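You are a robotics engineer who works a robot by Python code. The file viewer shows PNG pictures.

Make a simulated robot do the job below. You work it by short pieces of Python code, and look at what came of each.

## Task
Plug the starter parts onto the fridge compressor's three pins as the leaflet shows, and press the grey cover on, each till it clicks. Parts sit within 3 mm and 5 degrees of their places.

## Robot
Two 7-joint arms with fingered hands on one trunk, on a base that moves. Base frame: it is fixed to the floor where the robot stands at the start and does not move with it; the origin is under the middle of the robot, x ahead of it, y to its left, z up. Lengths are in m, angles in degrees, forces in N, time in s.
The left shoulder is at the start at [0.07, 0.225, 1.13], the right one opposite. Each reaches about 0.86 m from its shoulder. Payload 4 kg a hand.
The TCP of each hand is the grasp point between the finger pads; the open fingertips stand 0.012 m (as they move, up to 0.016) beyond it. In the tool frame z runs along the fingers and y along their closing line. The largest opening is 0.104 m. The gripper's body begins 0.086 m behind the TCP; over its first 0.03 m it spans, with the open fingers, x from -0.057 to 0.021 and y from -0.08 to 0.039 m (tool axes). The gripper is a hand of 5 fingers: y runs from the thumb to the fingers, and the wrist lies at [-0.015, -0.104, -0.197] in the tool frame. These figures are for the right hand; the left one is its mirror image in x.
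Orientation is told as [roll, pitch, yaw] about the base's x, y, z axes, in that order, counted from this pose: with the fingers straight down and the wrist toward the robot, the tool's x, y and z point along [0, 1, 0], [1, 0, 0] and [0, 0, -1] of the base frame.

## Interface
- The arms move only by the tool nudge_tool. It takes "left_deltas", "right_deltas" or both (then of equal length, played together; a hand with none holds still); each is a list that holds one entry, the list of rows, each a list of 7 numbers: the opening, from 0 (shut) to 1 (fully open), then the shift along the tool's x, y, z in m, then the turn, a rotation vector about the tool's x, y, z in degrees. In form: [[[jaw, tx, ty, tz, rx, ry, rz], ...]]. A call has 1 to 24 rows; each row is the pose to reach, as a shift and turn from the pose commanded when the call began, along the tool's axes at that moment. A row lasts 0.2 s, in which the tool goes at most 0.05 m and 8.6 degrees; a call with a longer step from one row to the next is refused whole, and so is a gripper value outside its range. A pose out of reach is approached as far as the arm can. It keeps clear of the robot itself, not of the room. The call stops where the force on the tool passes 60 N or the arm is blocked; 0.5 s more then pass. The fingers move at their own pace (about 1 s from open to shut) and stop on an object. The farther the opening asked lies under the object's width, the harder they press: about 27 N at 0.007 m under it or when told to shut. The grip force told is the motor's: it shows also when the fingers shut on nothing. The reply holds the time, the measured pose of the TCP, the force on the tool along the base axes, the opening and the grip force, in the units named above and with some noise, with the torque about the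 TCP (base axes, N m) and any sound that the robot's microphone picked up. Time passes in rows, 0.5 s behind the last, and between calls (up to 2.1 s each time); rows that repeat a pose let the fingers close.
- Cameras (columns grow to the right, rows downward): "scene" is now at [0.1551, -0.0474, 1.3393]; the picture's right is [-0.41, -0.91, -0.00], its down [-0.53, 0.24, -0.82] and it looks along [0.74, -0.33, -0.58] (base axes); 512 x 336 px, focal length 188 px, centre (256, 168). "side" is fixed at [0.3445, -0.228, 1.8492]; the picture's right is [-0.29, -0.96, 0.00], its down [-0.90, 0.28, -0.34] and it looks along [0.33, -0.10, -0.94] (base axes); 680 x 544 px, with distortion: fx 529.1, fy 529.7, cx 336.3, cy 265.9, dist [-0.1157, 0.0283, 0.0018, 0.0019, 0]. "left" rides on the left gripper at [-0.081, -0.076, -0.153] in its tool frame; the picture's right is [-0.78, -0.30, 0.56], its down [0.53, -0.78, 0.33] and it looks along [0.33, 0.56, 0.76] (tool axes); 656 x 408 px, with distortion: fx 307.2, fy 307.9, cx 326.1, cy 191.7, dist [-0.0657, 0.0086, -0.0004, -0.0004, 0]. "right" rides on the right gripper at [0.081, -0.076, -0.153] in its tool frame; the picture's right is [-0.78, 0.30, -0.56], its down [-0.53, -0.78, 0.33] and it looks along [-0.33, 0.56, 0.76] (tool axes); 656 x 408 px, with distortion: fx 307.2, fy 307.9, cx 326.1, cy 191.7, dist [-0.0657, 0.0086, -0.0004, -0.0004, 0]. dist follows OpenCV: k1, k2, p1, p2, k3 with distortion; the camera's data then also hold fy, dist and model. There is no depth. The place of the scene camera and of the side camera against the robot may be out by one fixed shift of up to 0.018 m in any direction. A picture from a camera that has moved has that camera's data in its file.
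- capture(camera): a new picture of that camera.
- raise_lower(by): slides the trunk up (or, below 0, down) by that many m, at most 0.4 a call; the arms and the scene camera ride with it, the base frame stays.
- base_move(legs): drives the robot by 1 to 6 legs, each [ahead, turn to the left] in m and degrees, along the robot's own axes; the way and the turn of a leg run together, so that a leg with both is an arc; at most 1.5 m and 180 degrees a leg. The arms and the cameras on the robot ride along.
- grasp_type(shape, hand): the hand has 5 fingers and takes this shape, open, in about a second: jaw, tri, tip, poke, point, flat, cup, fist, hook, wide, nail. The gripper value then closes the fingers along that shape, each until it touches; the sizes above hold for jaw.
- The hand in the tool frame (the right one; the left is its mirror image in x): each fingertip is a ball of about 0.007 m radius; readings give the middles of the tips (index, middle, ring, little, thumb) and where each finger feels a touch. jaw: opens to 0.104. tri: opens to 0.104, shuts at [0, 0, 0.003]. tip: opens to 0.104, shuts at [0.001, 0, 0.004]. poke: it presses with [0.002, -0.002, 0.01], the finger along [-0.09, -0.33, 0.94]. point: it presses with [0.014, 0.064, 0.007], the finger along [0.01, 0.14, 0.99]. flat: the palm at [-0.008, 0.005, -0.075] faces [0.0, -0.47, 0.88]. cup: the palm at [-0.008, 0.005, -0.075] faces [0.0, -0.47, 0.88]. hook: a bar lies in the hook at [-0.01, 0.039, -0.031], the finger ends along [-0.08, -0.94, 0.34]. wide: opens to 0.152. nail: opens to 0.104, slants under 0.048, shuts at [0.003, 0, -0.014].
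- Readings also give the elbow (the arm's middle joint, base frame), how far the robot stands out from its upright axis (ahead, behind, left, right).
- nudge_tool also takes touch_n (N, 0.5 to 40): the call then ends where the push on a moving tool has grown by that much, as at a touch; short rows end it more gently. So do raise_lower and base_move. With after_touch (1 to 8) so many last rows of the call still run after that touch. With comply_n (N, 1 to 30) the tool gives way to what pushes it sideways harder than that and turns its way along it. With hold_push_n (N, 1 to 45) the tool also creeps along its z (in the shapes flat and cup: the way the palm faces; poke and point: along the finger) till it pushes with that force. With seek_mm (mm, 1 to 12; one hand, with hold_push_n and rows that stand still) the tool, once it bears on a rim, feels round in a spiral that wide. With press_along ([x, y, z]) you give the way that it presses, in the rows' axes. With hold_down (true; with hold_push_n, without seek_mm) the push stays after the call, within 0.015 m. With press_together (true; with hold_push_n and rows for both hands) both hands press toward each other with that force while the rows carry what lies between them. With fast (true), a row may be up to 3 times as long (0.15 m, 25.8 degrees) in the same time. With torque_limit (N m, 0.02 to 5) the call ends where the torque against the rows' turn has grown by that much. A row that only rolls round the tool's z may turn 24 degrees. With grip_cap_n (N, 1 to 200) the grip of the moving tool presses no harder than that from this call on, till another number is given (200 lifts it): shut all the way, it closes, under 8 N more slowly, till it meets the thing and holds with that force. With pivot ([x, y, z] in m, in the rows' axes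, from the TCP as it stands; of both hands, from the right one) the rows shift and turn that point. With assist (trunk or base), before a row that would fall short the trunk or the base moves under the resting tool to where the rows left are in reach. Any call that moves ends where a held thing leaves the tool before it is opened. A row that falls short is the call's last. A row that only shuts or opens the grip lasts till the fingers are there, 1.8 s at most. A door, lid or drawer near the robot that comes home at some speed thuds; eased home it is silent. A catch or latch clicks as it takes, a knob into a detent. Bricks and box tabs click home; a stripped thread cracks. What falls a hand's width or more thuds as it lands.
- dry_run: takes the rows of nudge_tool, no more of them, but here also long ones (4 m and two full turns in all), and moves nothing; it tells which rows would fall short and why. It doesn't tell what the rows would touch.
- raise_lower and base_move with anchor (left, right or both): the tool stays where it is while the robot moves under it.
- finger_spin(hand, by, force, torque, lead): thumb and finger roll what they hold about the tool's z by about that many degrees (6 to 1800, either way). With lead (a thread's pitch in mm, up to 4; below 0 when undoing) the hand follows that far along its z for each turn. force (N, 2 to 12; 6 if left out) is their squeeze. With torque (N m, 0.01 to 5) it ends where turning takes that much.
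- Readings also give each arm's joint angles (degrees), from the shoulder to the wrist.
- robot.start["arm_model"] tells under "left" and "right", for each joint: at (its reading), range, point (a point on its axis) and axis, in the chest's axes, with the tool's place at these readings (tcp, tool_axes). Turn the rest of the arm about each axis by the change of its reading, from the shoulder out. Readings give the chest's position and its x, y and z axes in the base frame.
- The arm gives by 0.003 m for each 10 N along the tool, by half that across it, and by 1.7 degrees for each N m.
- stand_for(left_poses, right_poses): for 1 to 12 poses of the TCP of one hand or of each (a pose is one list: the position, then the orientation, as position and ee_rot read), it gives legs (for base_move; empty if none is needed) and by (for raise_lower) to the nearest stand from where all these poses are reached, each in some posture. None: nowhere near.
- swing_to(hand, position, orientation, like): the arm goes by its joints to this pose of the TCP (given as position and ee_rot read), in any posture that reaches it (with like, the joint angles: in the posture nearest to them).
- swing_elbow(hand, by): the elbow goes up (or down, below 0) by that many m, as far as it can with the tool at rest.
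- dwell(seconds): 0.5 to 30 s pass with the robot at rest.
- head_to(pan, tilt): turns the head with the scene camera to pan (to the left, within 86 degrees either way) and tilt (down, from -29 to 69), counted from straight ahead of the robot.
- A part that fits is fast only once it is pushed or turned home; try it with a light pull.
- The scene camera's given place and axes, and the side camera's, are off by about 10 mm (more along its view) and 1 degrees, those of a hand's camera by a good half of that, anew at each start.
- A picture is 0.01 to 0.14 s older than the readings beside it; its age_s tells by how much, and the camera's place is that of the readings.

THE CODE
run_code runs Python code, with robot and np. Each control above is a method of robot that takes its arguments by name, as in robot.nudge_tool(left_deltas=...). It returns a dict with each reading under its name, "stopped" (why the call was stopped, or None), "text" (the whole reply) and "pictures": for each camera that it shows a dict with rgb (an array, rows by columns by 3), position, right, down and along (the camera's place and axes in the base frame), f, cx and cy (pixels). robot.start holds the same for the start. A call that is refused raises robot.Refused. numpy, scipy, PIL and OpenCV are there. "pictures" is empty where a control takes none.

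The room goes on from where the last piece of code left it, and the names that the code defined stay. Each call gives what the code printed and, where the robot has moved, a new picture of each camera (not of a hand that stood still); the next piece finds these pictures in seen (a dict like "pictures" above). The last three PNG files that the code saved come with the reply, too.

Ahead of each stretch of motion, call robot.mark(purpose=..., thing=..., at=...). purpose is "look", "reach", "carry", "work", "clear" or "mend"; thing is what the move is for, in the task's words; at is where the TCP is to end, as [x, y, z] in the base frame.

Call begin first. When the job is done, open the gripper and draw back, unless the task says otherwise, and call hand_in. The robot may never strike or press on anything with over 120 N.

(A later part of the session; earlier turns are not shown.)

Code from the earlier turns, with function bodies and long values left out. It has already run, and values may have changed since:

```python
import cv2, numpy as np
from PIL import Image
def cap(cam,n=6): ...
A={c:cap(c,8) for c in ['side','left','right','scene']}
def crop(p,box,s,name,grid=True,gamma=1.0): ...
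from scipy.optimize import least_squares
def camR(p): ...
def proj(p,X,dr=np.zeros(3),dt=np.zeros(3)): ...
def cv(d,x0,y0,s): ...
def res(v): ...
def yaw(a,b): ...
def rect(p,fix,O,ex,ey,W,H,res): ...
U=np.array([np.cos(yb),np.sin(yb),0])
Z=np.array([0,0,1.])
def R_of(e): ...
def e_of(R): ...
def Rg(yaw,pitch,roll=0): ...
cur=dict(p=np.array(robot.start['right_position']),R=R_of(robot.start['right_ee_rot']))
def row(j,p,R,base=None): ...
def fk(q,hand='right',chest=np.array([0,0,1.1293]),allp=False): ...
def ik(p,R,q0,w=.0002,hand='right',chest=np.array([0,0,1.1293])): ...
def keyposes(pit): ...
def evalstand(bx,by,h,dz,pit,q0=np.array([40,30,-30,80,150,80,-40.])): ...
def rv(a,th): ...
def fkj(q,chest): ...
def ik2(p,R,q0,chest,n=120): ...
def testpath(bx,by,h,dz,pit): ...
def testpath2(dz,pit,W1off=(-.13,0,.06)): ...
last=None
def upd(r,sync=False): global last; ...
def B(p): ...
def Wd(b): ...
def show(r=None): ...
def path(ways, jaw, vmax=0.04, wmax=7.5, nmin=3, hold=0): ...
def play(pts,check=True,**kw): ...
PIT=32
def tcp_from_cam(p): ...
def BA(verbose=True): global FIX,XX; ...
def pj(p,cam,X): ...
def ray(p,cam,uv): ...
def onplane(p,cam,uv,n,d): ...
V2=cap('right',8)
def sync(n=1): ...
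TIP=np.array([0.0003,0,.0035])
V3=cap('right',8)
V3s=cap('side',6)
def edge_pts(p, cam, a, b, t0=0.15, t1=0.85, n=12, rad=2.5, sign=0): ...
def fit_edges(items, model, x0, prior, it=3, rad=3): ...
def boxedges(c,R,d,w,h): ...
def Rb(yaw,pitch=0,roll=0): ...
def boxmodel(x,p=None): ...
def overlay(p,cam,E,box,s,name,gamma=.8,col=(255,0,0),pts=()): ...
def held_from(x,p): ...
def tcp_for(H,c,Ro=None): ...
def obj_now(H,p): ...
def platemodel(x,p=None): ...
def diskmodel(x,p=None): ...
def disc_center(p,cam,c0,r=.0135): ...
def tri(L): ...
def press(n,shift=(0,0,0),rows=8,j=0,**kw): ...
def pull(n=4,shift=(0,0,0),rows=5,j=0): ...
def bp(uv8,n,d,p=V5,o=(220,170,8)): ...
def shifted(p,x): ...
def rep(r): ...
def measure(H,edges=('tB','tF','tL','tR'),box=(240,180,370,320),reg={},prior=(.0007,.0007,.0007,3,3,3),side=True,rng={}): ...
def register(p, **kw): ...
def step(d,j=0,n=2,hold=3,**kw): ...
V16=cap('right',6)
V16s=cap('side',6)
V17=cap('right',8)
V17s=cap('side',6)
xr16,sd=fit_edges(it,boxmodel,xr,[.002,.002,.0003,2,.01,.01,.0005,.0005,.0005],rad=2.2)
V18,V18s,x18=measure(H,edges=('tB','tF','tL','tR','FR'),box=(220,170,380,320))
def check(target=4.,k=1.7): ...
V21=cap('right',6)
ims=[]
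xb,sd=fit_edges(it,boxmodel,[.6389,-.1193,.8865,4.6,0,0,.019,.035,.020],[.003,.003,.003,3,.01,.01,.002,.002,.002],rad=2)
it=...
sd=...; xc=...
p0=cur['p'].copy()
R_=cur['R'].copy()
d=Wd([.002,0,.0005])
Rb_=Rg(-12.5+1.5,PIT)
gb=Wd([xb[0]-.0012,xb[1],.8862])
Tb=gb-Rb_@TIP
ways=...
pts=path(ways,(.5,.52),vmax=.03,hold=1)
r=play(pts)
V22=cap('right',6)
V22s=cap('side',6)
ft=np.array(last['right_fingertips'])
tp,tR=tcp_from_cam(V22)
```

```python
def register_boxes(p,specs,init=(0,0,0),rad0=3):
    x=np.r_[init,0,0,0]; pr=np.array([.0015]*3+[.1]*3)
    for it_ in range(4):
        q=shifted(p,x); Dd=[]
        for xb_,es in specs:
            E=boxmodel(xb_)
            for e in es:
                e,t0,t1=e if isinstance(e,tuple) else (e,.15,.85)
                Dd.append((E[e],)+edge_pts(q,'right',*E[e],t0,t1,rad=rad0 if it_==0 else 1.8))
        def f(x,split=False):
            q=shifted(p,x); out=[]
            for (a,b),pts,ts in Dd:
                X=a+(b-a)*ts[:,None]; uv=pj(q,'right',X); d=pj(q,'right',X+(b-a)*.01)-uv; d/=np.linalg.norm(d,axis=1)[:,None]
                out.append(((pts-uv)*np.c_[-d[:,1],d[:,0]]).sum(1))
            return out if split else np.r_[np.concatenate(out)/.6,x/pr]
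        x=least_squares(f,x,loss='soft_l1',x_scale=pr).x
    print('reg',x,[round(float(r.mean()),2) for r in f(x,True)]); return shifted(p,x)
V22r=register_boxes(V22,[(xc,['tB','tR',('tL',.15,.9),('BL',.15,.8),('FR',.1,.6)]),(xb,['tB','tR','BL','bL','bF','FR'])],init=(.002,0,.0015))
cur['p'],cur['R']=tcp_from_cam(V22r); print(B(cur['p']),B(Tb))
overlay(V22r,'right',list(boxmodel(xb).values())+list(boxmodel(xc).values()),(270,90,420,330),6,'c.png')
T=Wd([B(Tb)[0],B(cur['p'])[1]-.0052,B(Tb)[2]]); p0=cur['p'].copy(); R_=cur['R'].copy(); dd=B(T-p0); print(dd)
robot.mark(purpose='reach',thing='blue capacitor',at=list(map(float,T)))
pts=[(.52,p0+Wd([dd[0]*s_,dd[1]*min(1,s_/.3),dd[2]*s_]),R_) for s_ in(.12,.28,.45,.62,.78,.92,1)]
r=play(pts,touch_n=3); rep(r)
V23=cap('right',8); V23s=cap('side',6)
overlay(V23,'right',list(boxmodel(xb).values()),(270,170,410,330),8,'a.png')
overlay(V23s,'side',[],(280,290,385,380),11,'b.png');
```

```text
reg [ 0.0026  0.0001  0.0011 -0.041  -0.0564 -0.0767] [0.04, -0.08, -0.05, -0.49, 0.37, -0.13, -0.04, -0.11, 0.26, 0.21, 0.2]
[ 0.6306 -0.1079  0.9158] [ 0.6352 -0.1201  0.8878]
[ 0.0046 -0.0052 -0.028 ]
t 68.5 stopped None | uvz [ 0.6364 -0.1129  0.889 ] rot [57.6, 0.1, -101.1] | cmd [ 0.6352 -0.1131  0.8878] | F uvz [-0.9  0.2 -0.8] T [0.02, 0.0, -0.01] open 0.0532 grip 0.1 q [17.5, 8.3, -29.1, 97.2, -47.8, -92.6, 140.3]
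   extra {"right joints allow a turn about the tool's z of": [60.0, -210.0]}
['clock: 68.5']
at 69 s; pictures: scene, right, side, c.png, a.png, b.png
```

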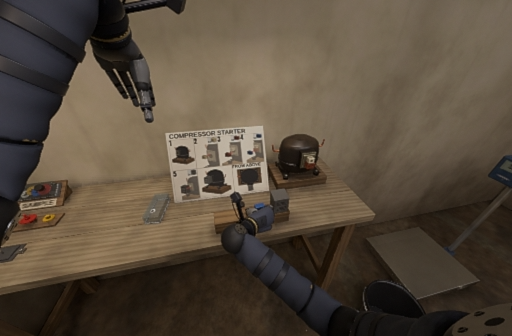

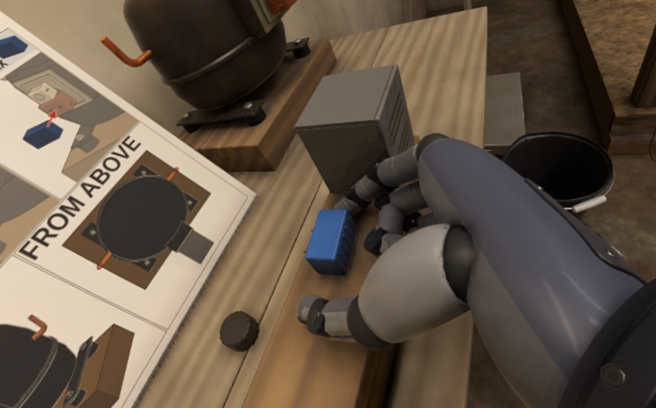

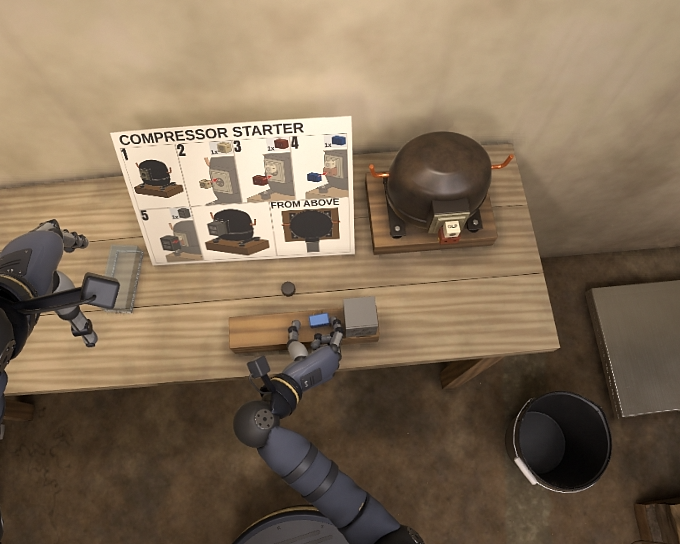

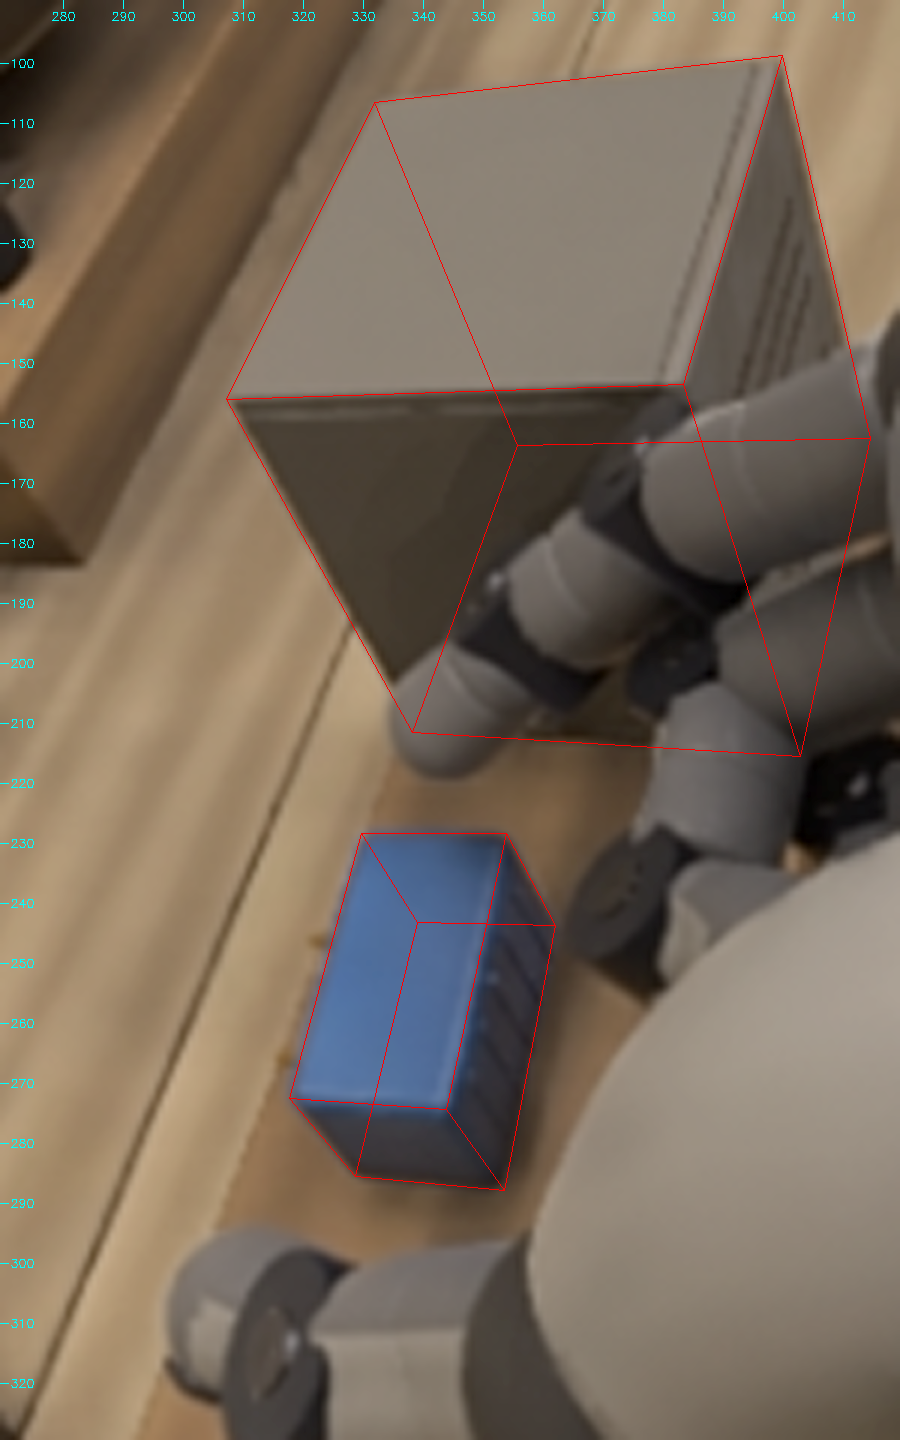

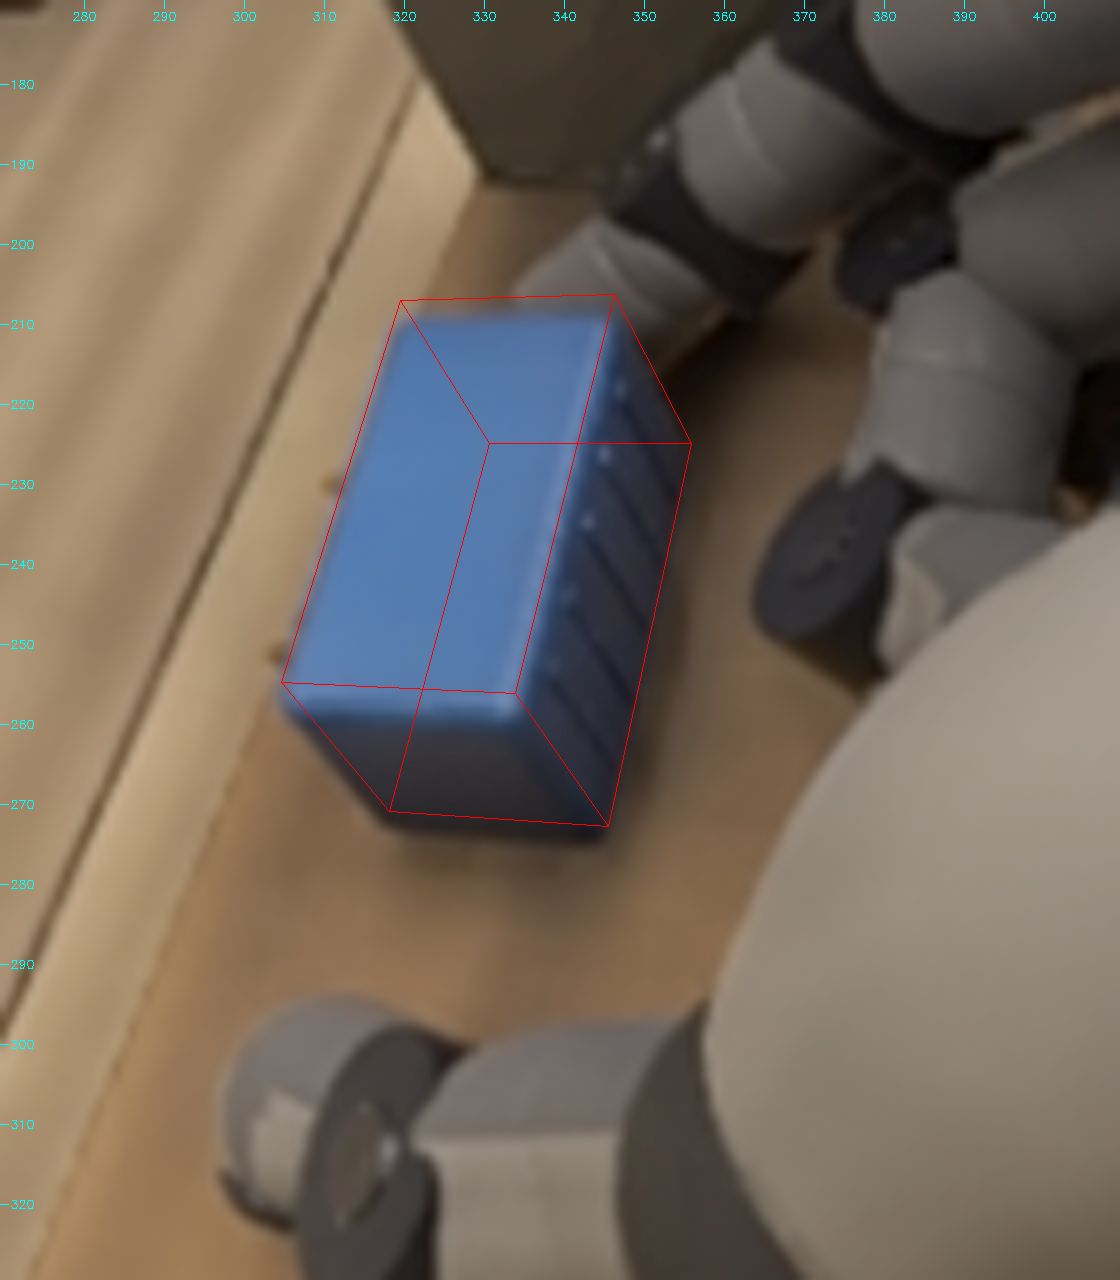

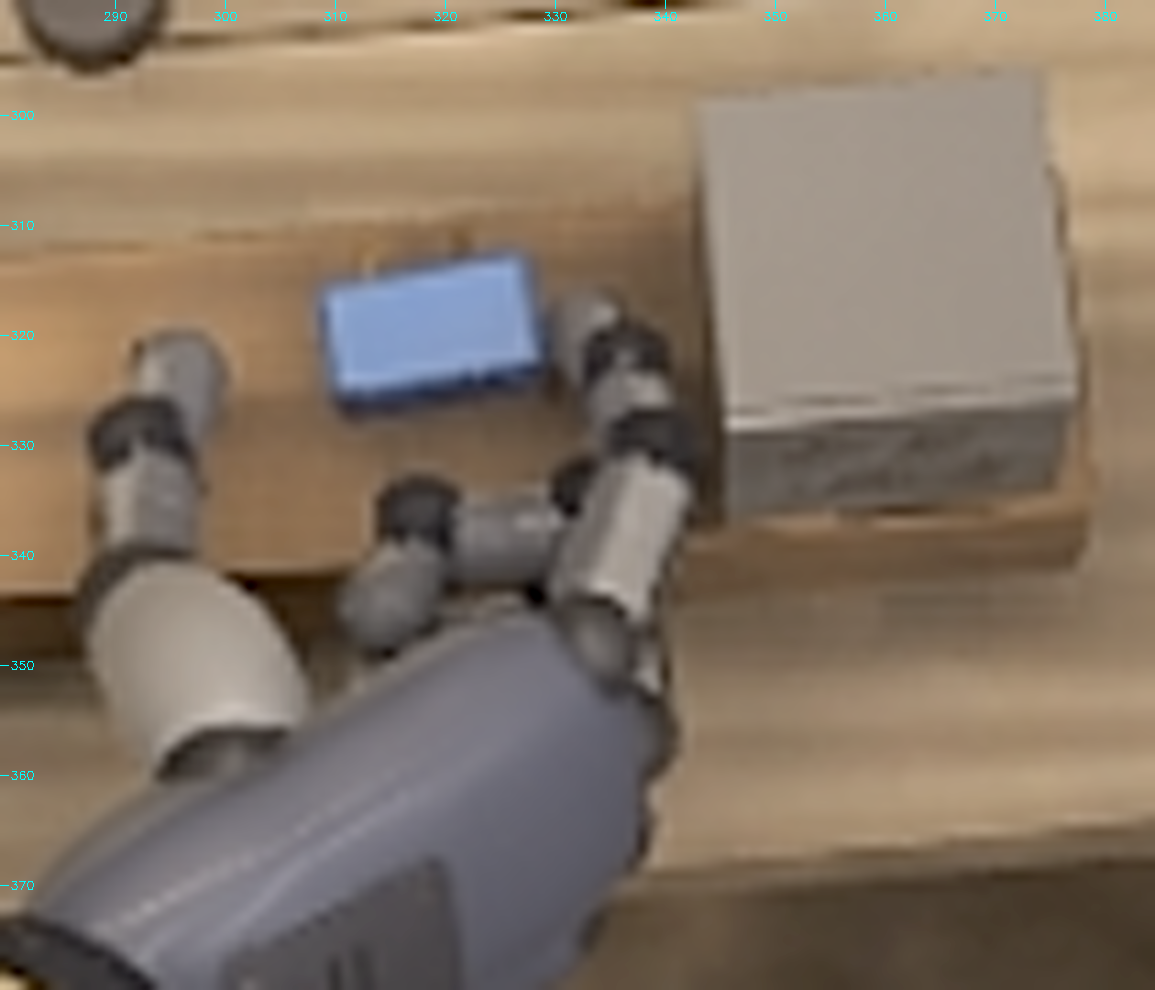

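```python
T=cur['p'].copy(); R_=cur['R'].copy()
r=play([(.45,T+Wd([0,-.0025,0]),R_),(.37,T+Wd([0,-.005,0]),R_),(0,T+Wd([0,-.0055,0]),R_),(0,T+Wd([0,-.0055,0]),R_)],check=False,grip_cap_n=200); rep(r)
V24=cap('right',8); V24s=cap('side',6)
cs=['tB','tR',('tL',.15,.9),('BL',.15,.8),('FR',.1,.6)]; bs=['tB','tR','BL','bL','bF','FR']
V23r=register_boxes(V23,[(xc,cs),(xb,bs)],init=(0,-.0013,0))
V2r=register_boxes(V2,[(xc,cs),(xb,bs)]); V3r=register_boxes(V3,[(xc,cs),(xb,bs)]); V16r=register_boxes(V16,[(xc,cs),(xb,['tB','tR','BL'])])
def c1(uv,*o): return cv(dict(a=uv),*o)['a']
tipobs=[(V2r,'right',c1((392,302),280,125,8),c1((410,211),280,125,8)),(V3r,'right',c1((165,488),325,85,11),c1((190,360),325,85,11)),(V16r,'right',c1((155,508),315,135,11),c1((205,343),315,135,11)),(V23r,'right',c1((268,655),270,170,8),c1((322,484),270,170,8)),(V23s,'side',c1((368,250),280,290,11),c1((457,232),280,290,11))]
def f(x):
    Rr0=Rb(xb[3]); out=[]
    for p,c,l,r_ in tipobs:
        for sg,uv in((1,l),(-1,r_)): out+=list(pj(p,c,Wd(xb[:3])+Rr0@[x[0],sg*x[1]+x[3],x[2]])[0]-uv)
    return np.array(out)
s=least_squares(f,[.018,.008,0,0],x_scale=.001); print('pin tip du,half spacing,dz,dv',s.x,np.sqrt(np.diag(np.linalg.inv(s.jac.T@s.jac)))*.5,s.fun.round(1))
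V24r=register_boxes(V24,[(xc,cs)],init=(0,0,0),rad0=4)
it=[(V24r,'right',e,.15,.85) for e in('tB','tR','FR')]+[(V24r,'right','bF',.3,.9),(V24r,'right','tL',.15,.85)]
it23=[(V23r,'right',e,.15,.85) for e in('tB','tR','FR')]+[(V23r,'right','bF',.3,.9),(V23r,'right','tL',.15,.85)]
xb23,_=fit_edges(it23,boxmodel,xb,[.002,.002,.0002,3,.1,.1,1e-5,1e-5,1e-5],rad=3); print(xb23)
x24,sd=fit_edges(it,boxmodel,xb+[0,.001,0,0,0,0,0,0,0],[.002,.002,.0002,3,1,1,1e-5,1e-5,1e-5],rad=3.5); print(x24,sd)
overlay(V24r,'right',boxmodel(x24),(280,195,390,315),10,'a.png'); overlay(V24s,'side',boxmodel(x24),(280,290,385,380),11,'b.png');
```

```text
t 70.3 stopped None | uvz [ 0.6355 -0.1172  0.8884] rot [57.6, 0.1, -101.1] | cmd [ 0.6352 -0.1186  0.8878] | F uvz [-0.  -0.3 -0.5] T [0.0, -0.02, 0.06] open 0.0283 grip 27.2 q [17.2, 8.9, -28.5, 97.8, -47.4, -92.3, 140.0]
   extra {'right_touch': [[0.0008, 0.0184, 0.0042], None, None, None, [0.0, -0.0185, 0.0029]], "right joints allow a turn about the tool's z of": [60.0, -210.0]}
['clock: 70.3']
reg [ 0.0005 -0.0014 -0.0002 -0.0581 -0.0291 -0.0664] [0.09, -0.09, -0.07, -0.48, 0.47, -0.19, 0.16, 0.09, 0.2, -0.01, -0.31]
reg [ 0.0003 -0.     -0.0004  0.0628 -0.0602 -0.0926] [-0.28, -0.07, 0.19, -0.23, 0.17, -0.13, -0.14, 0.03, 0.09, 0.37, -0.02]
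reg [-0.0002 -0.0001  0.0001  0.0212 -0.0397 -0.0684] [0.0, -0.11, 0.13, -0.07, 0.24, -0.14, -0.18, 0.1, 0.12, 0.17, -0.2]
reg [ 0.0003  0.0001  0.0002  0.029  -0.0094  0.0233] [0.01, -0.15, 0.06, -0.25, 0.11, -0.08, 0.11, 0.03]
pin tip du,half spacing,dz,dv [0.0175 0.008  0.0008 0.0006] [0.0003 0.0002 0.0004 0.0004] [-0.2 -0.3 -0.   0.   0.  -0.3  0.2  0.1  0.1 -0.1 -0.2 -0.2  0.1  0.4  0.1  0.3  0.1 -0.4  0.5 -0.3]
reg [-0.0012 -0.0002  0.0017  0.0583 -0.0072 -0.0257] [0.03, -0.22, 0.14, -0.08, 0.09]
edge res [('tB', -0.15, 0.14), ('tR', 0.06, 0.14), ('FR', -0.22, 0.44), ('bF', -0.07, 0.25), ('tL', 0.05, 0.43)]
[ 0.6395 -0.1199  0.8855  4.8011  0.0088 -0.0244  0.0187  0.0347  0.0209]
edge res [('tB', -0.05, 0.06), ('tR', -0.04, 0.2), ('FR', 0.06, 0.58), ('bF', 0.03, 0.13), ('tL', 0.03, 0.2)]
[ 0.6396 -0.1172  0.8854  3.1833  1.8509 -2.2317  0.0187  0.0347  0.0209] [0.0001 0.0002 0.0002 0.5024 0.7499 0.4247 0.     0.     0.    ]
at 70 s; pictures: scene, right, side, a.png, b.png
```

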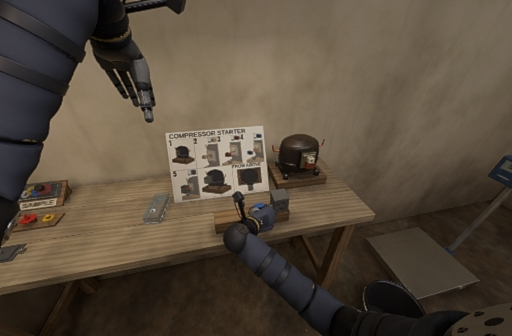

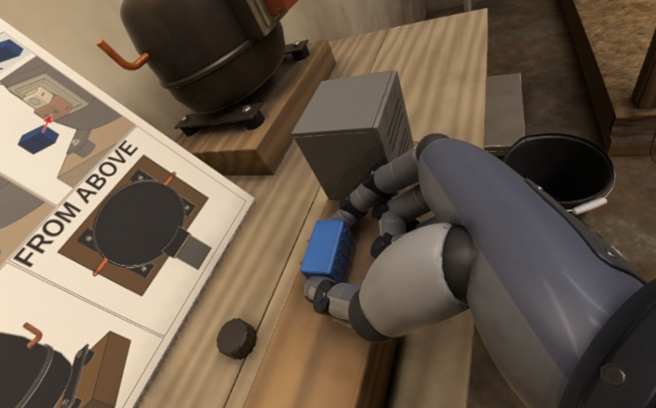

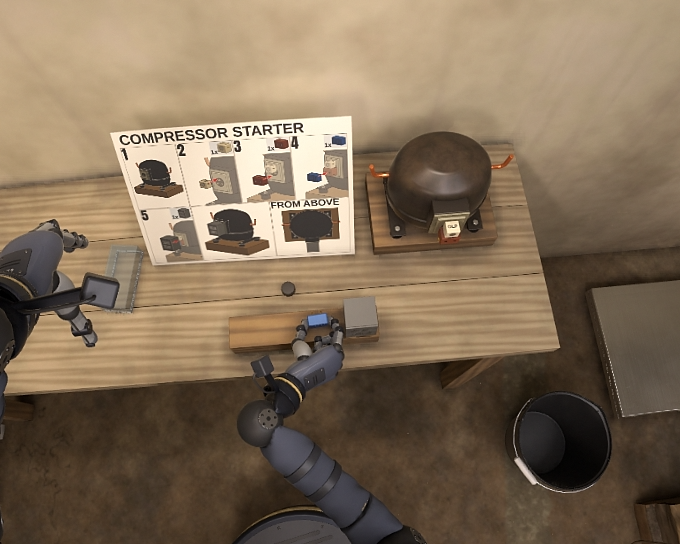

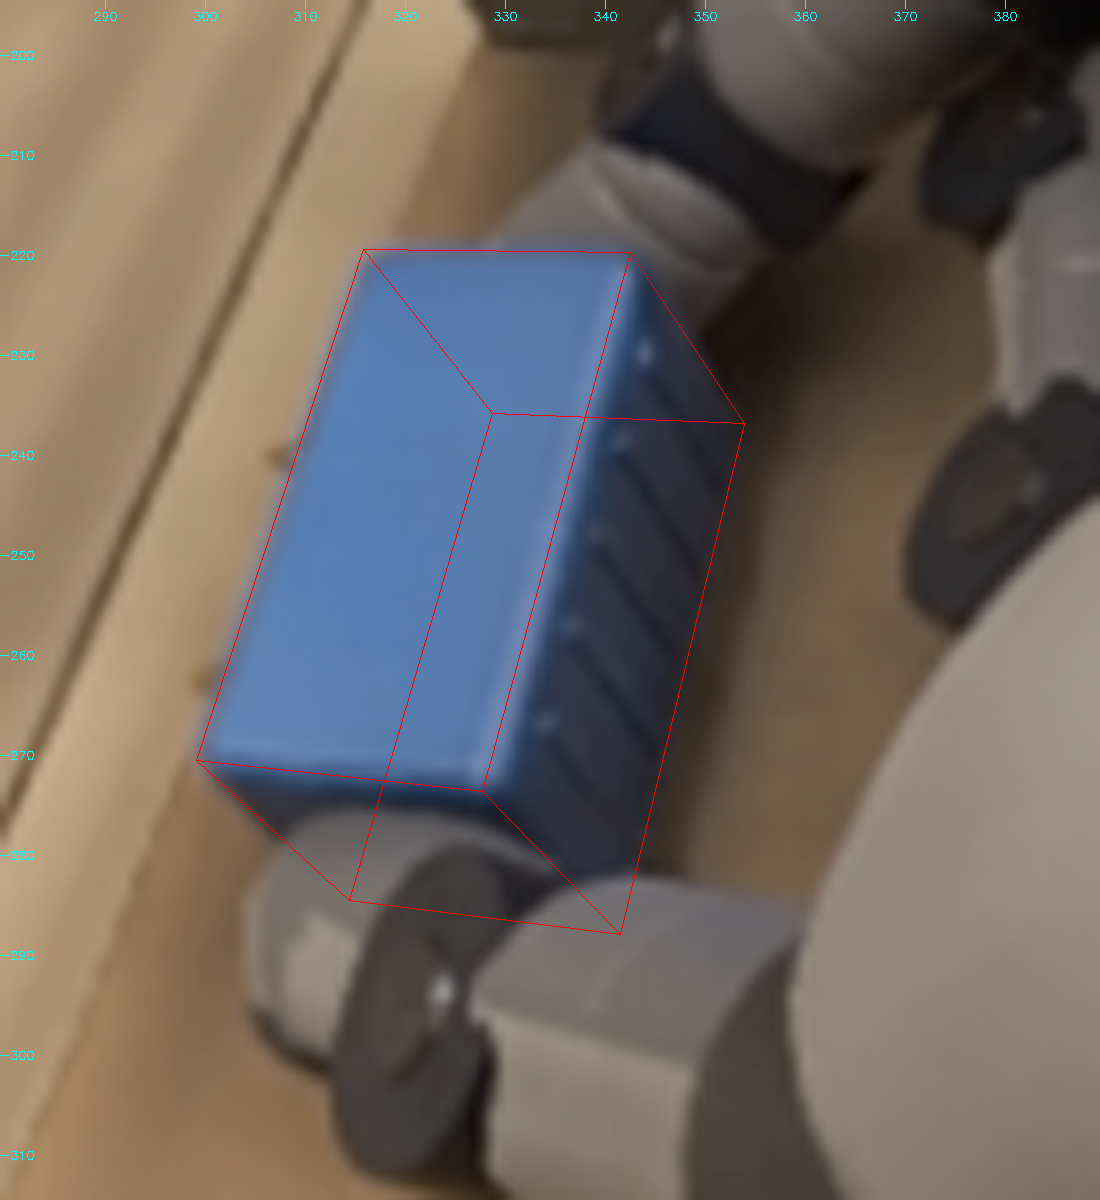

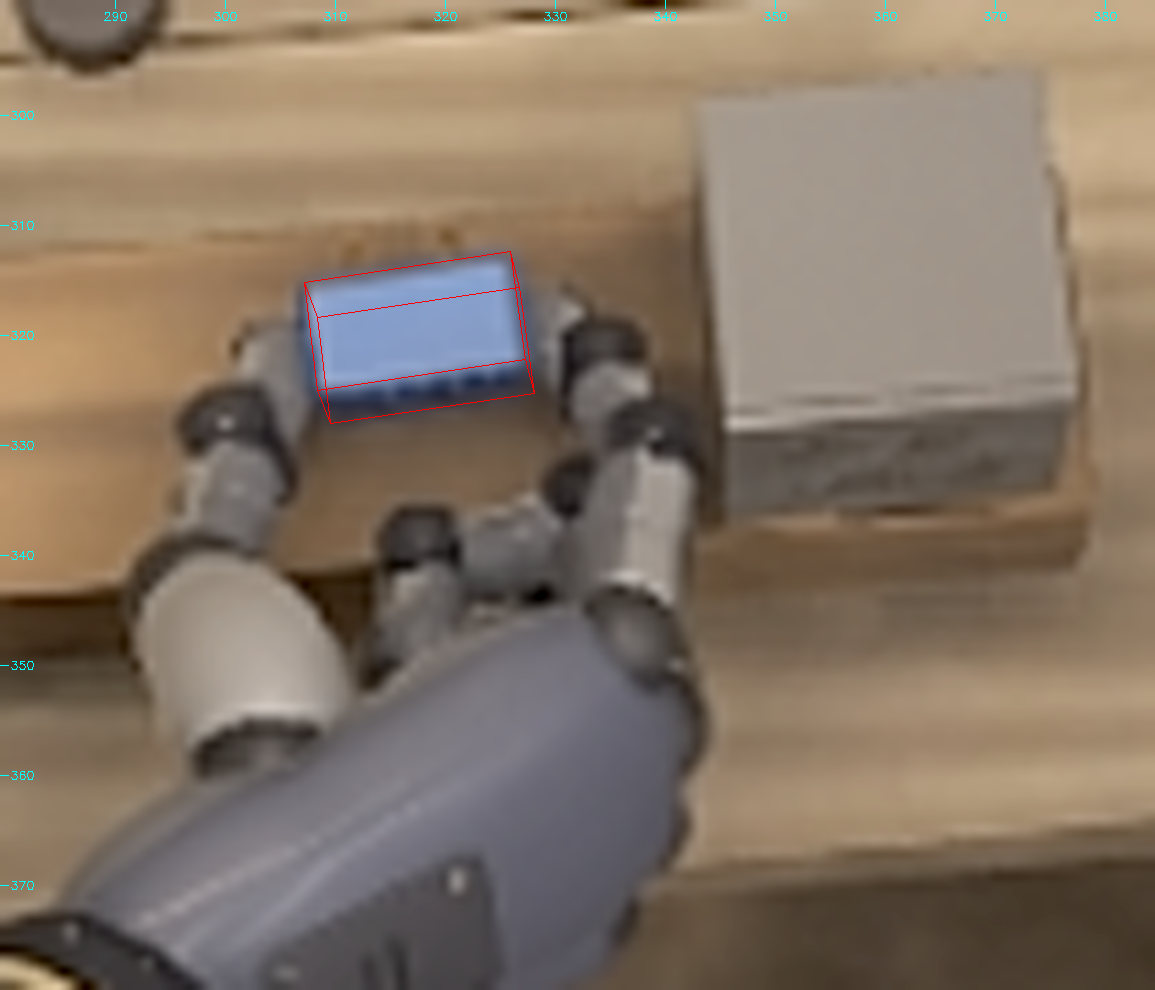

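```python
H=held_from(x24,V24r); cur['p'],cur['R']=tcp_from_cam(V24r); print(H)
T,R=tcp_for(H,[.711,-.363,.9682],Rb(.4,.5,-.5))
robot.mark(purpose='carry',thing='blue capacitor',at=list(map(float,tcp_for(H,[.733,-.363,.9682])[0])))
ways=[(cur['p']+Wd([0,.006,.025]),cur['R']),(cur['p']+Wd([0,.008,.07]),cur['R']),(Wd([.642,-.145,.99]),R),(Wd([.672,-.275,.99]),R),(T+Wd([-.015,.006,.003]),R),(T,R)]
pts=path(ways,0,vmax=.03,hold=1); print(len(pts))
r=play(pts); rep(r)
V25,V25s,x25=measure(H,edges=('tB','tR','FR','bF','tL'),rng={'bF':(.3,.9)},box=(215,170,380,320))
crop(V25,(262,225,332,295),18,'c.png',gamma=.7);
```

```text
{'t': array([0.0001, 0.001 , 0.0047]), 'R': array([[ 0.5058, -0.0534,  0.861 ],
       [-0.0301, -0.9986, -0.0442],
       [ 0.8621, -0.0036, -0.5067]]), 'dims': array([0.0187, 0.0347, 0.0209])}
14
t 73.5 stopped None | uvz [ 0.7068 -0.3649  0.9742] rot [59.2, 1.9, -103.7] | cmd [ 0.7069 -0.362   0.9706] | F uvz [ 0.1 -1.2  0.4] T [-0.03, 0.02, 0.02] open 0.0283 grip 27.4 q [18.0, 30.3, -1.4, 99.6, -21.4, -77.8, 125.6]
   extra {'right_touch': [[0.0012, 0.017, 0.0039], None, None, None, [-0.0007, -0.0178, 0.003]], "right joints allow a turn about the tool's z of": [220.0, -140.0]}
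['clock: 73.5']
coarse (np.float64(2.5), np.float64(0.5)) [0.001  0.0004 0.0011]
reg [-0.0004  0.0003  0.0003  0.0111  0.0085  0.0194] [('ptF', 0.18), ('ptB', 0.01), ('qtF', 0.04), ('qtB', -0.3), ('pend', 0.17), ('qL', 0.07), ('qR', -0.01), ('pFL', -0.06), ('brR', -0.01)]
rigid [ 0.7115 -0.3639  0.9706  0.4347  0.325  -0.6736]
edge res [('tB', 0.0, 0.09), ('tR', -0.09, 0.18), ('FR', 0.15, 0.6), ('bF', 0.07, 0.08), ('tL', 0.03, 0.22)]
fit   [ 0.7114 -0.3637  0.9708  0.9843 -0.3984 -0.7472]
at 73 s; pictures: scene, right, side, a.png, b.png, c.png
```

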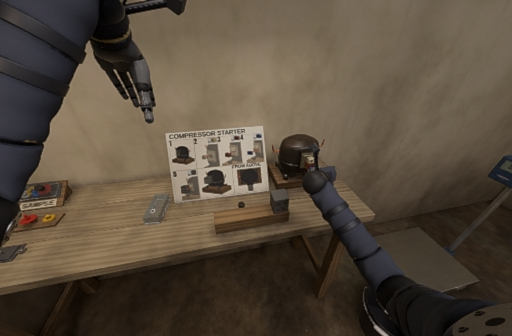

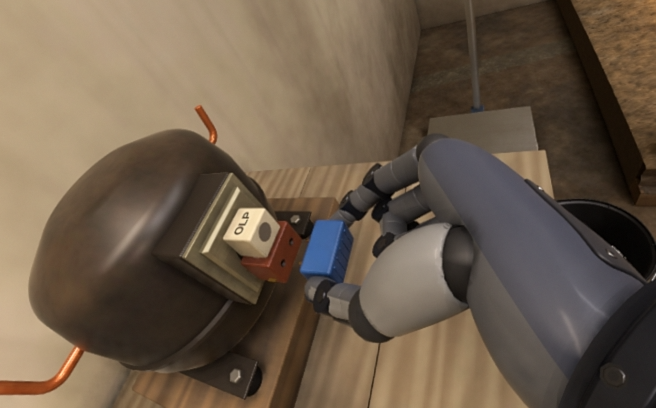

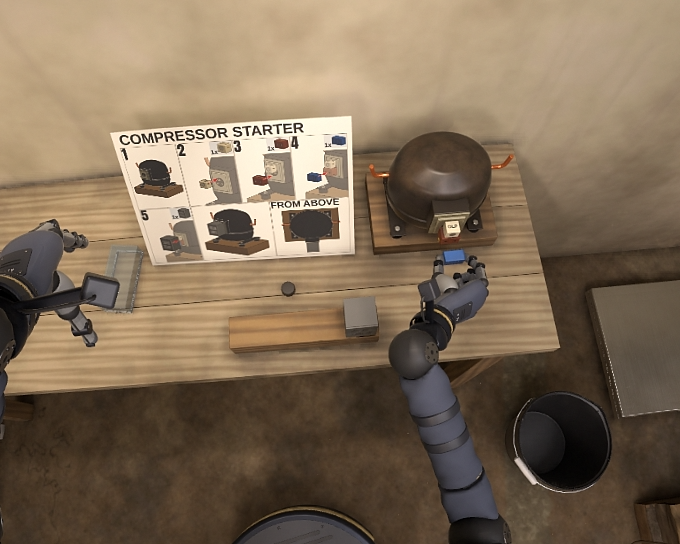

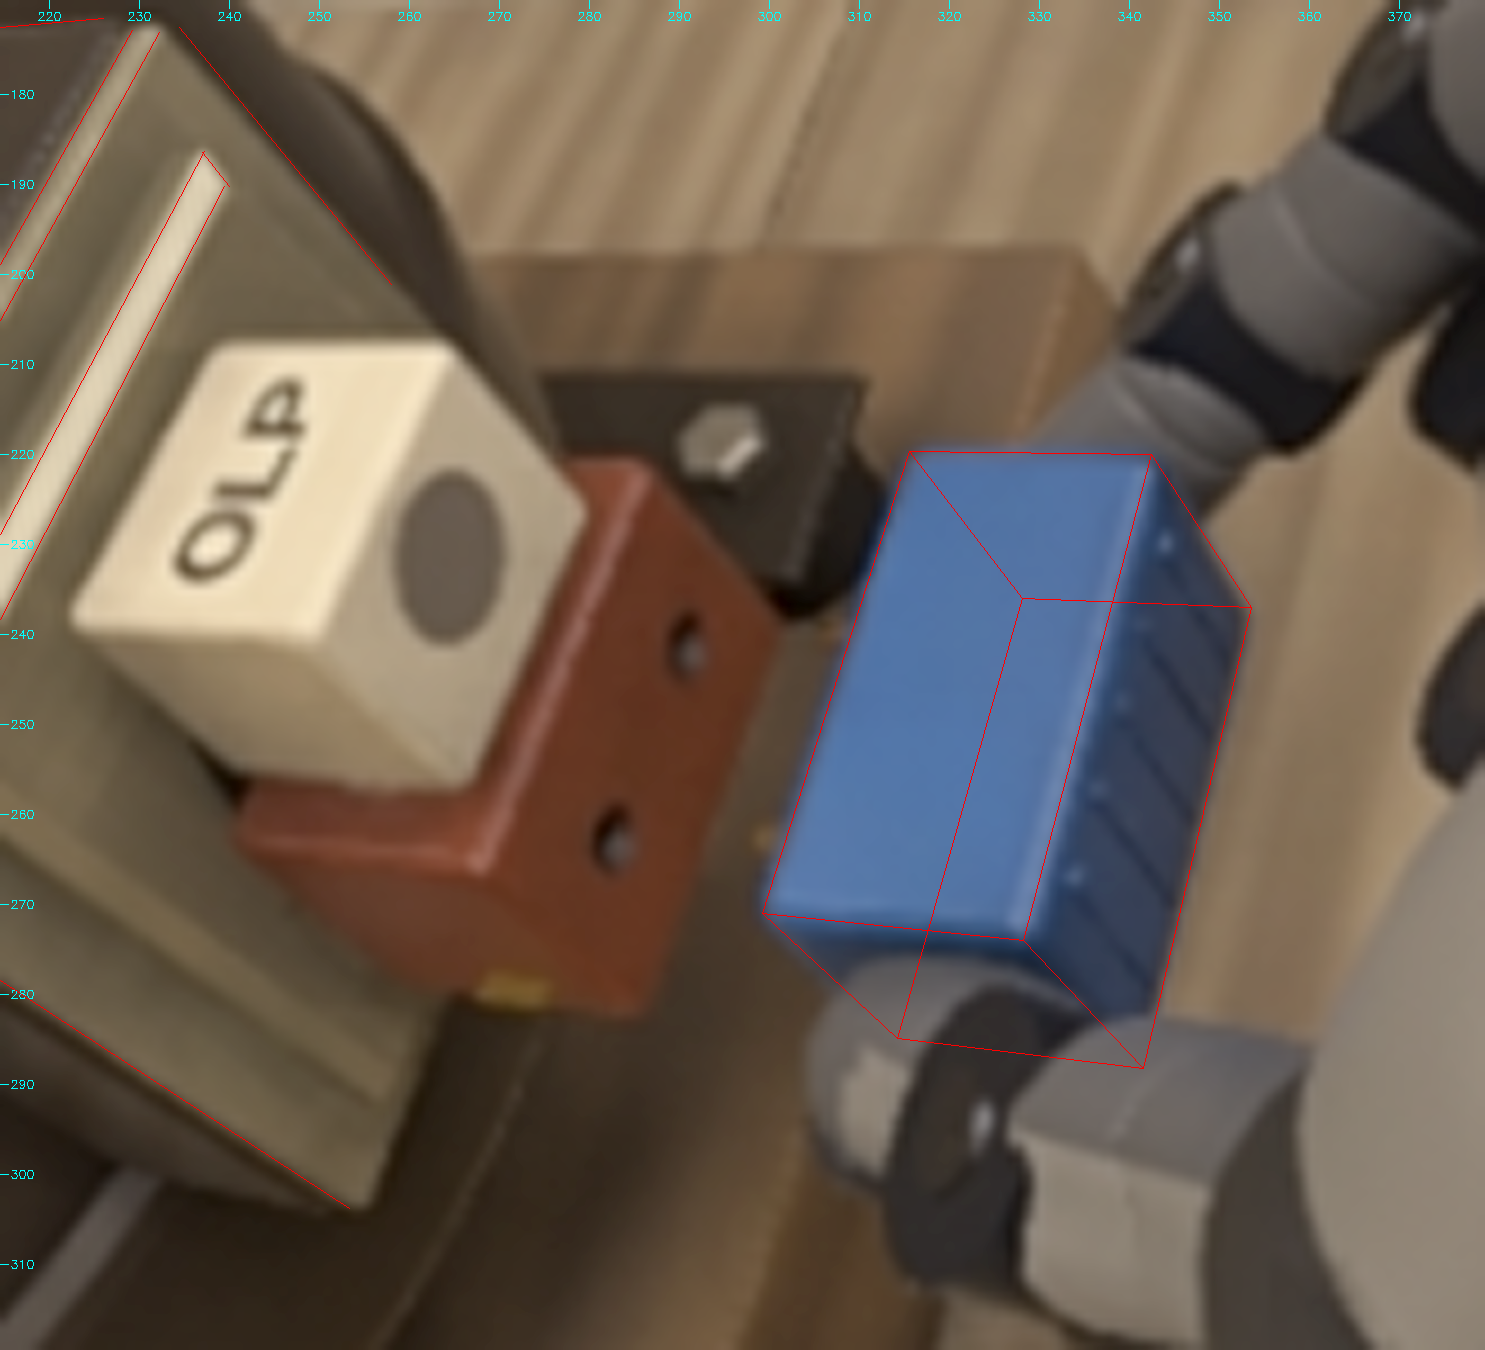

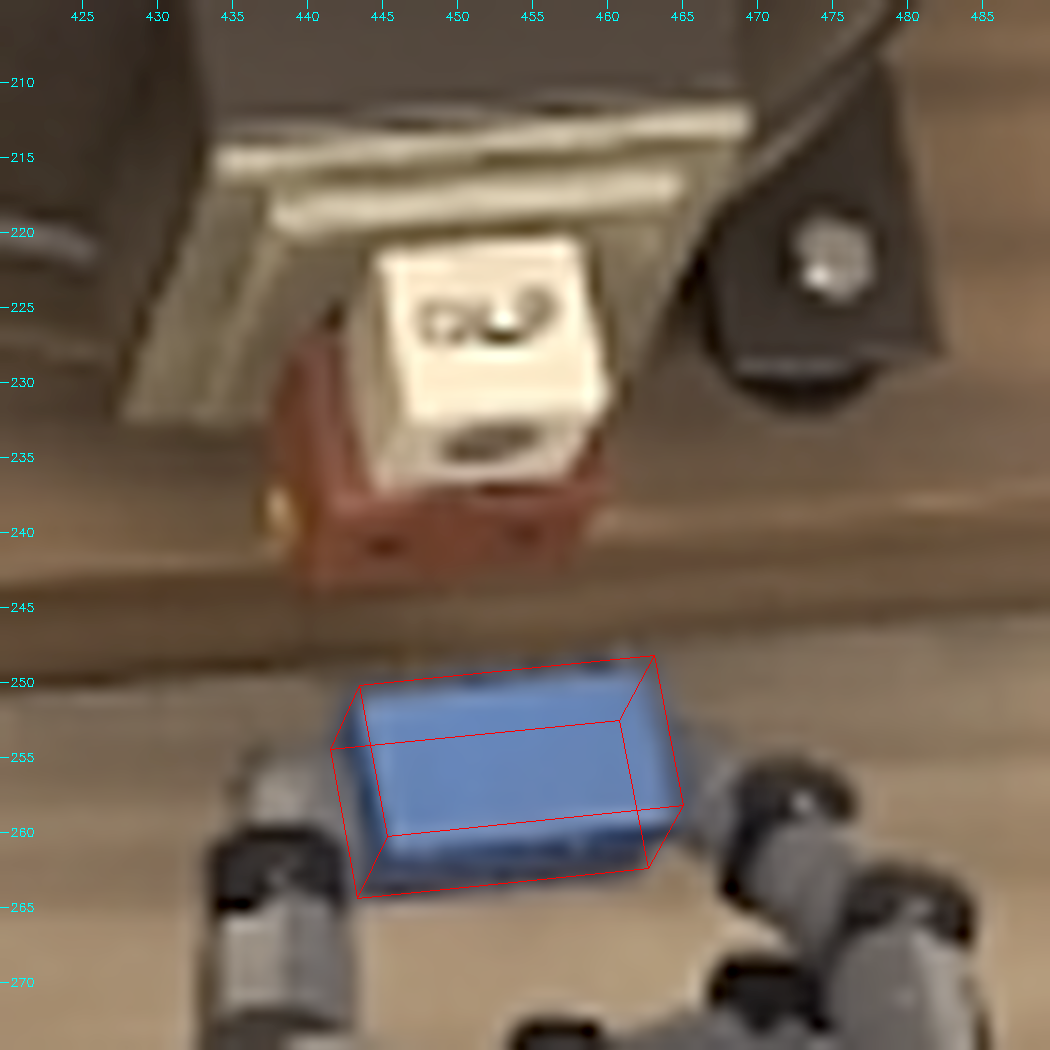

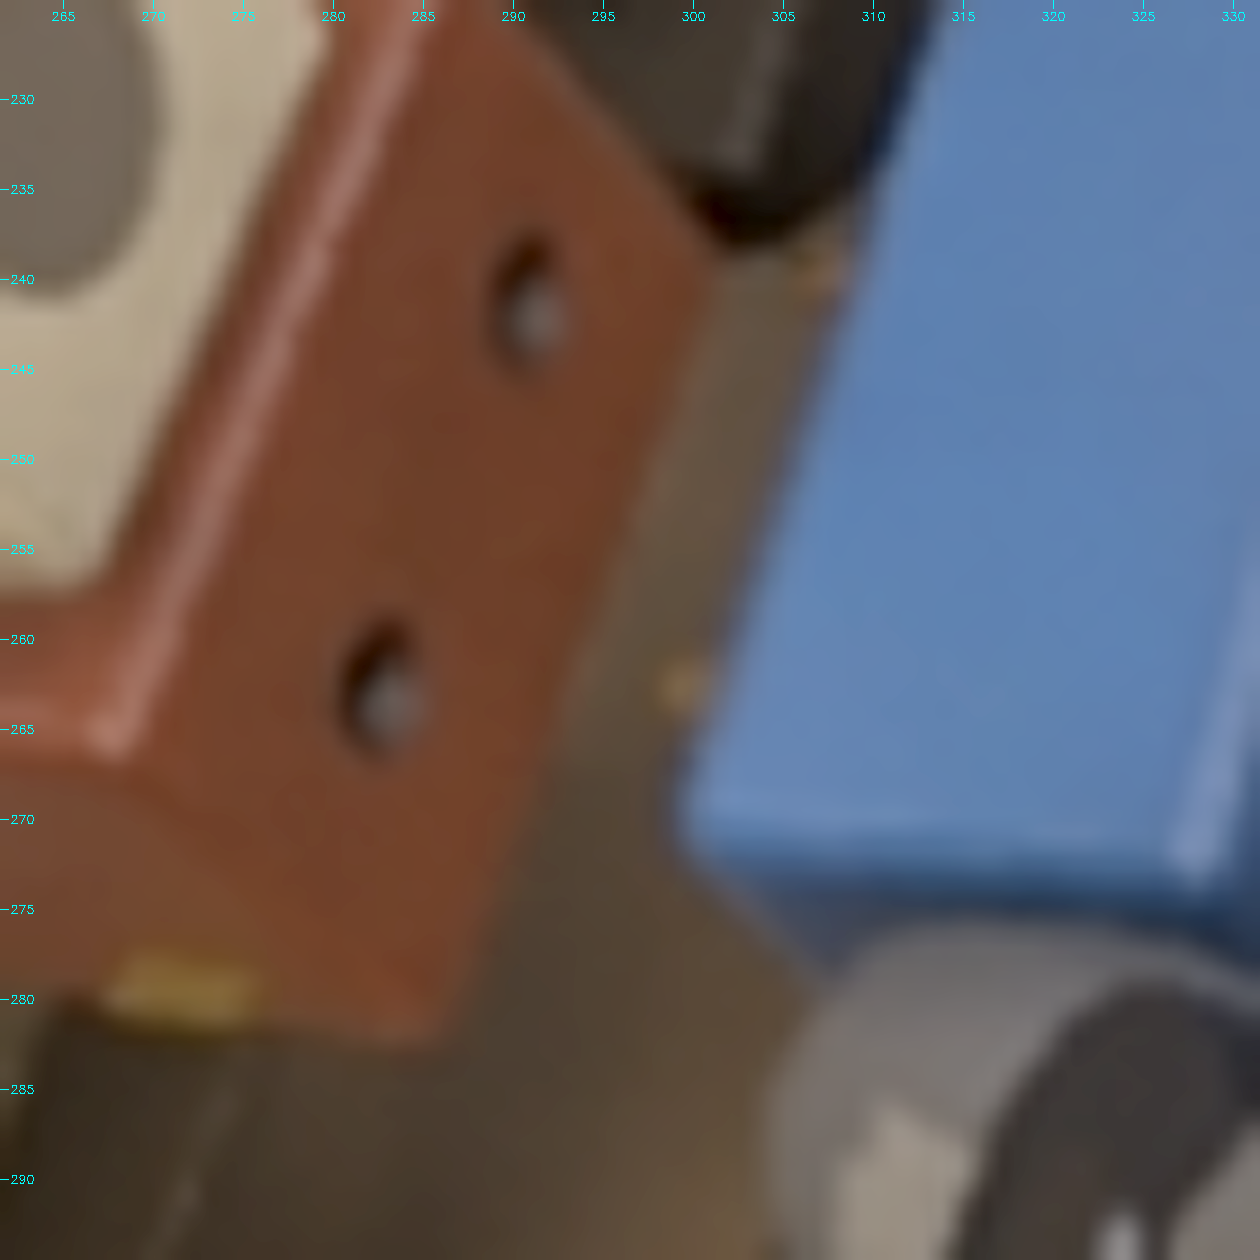

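```python
it=[(V25,'right',e,.15,.85) for e in('FR','bF','tL','tF')]+[(V25,'right','tR',.75,.95),(V25,'right','bL',.7,.9)]
xr25,sd=fit_edges(it,boxmodel,[.7544,-.363,.9695,.4,0,0,*xr16[6:]],[.0005,.001,.001,1,.3,1.5,1e-5,1e-5,1e-5],rad=2.5); print(xr25,sd)
for uf in(.7420,.7428,.7436):
    hl,hr=[B(onplane(V25,'right',c1(q,262,225,18),U,uf)) for q in((381,686),(527,305))]; print('holes',hl,hr,(hl+hr)/2)
for uf in(.7285,.729):
    hl,hr=[B(onplane(V25,'right',c1(q,262,225,18),U,uf)) for q in((664,685),(797,272))]; print('tips',hl,hr,(hl+hr)/2)
print('holes on the relay when it lay on the strip',[B(onplane(V16,'right',c1(q,280,195,10),Rb(xr16[3])[:,0],Wd(xr16[:3])@Rb(xr16[3])[:,0]-.0118))-xr16[:3] for q in((622,735),(692,497))])
print('side holes',[B(onplane(V25s,'side',c1(q,420,205,15),Z,.9685)) for q in((385,546),(524,534))])
overlay(V25,'right',boxmodel(xr25),(215,170,380,320),9,'a.png');
```

```text
edge res [('FR', -0.03, 0.14), ('bF', -0.21, 0.12), ('tL', 0.05, 0.26), ('tF', 0.21, 0.1), ('tR', -0.22, 0.1), ('bL', 0.18, 0.14)]
[ 0.7535 -0.3619  0.9711  0.7807 -1.5558  0.8411  0.0233  0.033   0.0234] [0.0004 0.0002 0.0005 0.5281 0.4609 0.3647 0.     0.     0.    ]
holes [ 0.742  -0.3544  0.9705] [ 0.742  -0.37    0.9703] [ 0.742  -0.3622  0.9704]
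holes [ 0.7428 -0.3548  0.9694] [ 0.7428 -0.3706  0.9693] [ 0.7428 -0.3627  0.9694]
holes [ 0.7436 -0.3552  0.9684] [ 0.7436 -0.3711  0.9683] [ 0.7436 -0.3632  0.9683]
tips [ 0.7285 -0.3545  0.9731] [ 0.7285 -0.3703  0.9737] [ 0.7285 -0.3624  0.9734]
tips [ 0.729  -0.3548  0.9724] [ 0.729  -0.3707  0.973 ] [ 0.729  -0.3627  0.9727]
holes on the relay when it lay on the strip [array([-0.012 ,  0.0078,  0.    ]), array([-0.0116, -0.0085, -0.0006])]
side holes [array([ 0.7425, -0.3547,  0.9685]), array([ 0.7426, -0.3714,  0.9685])]
at 73 s; pictures: a.png
```

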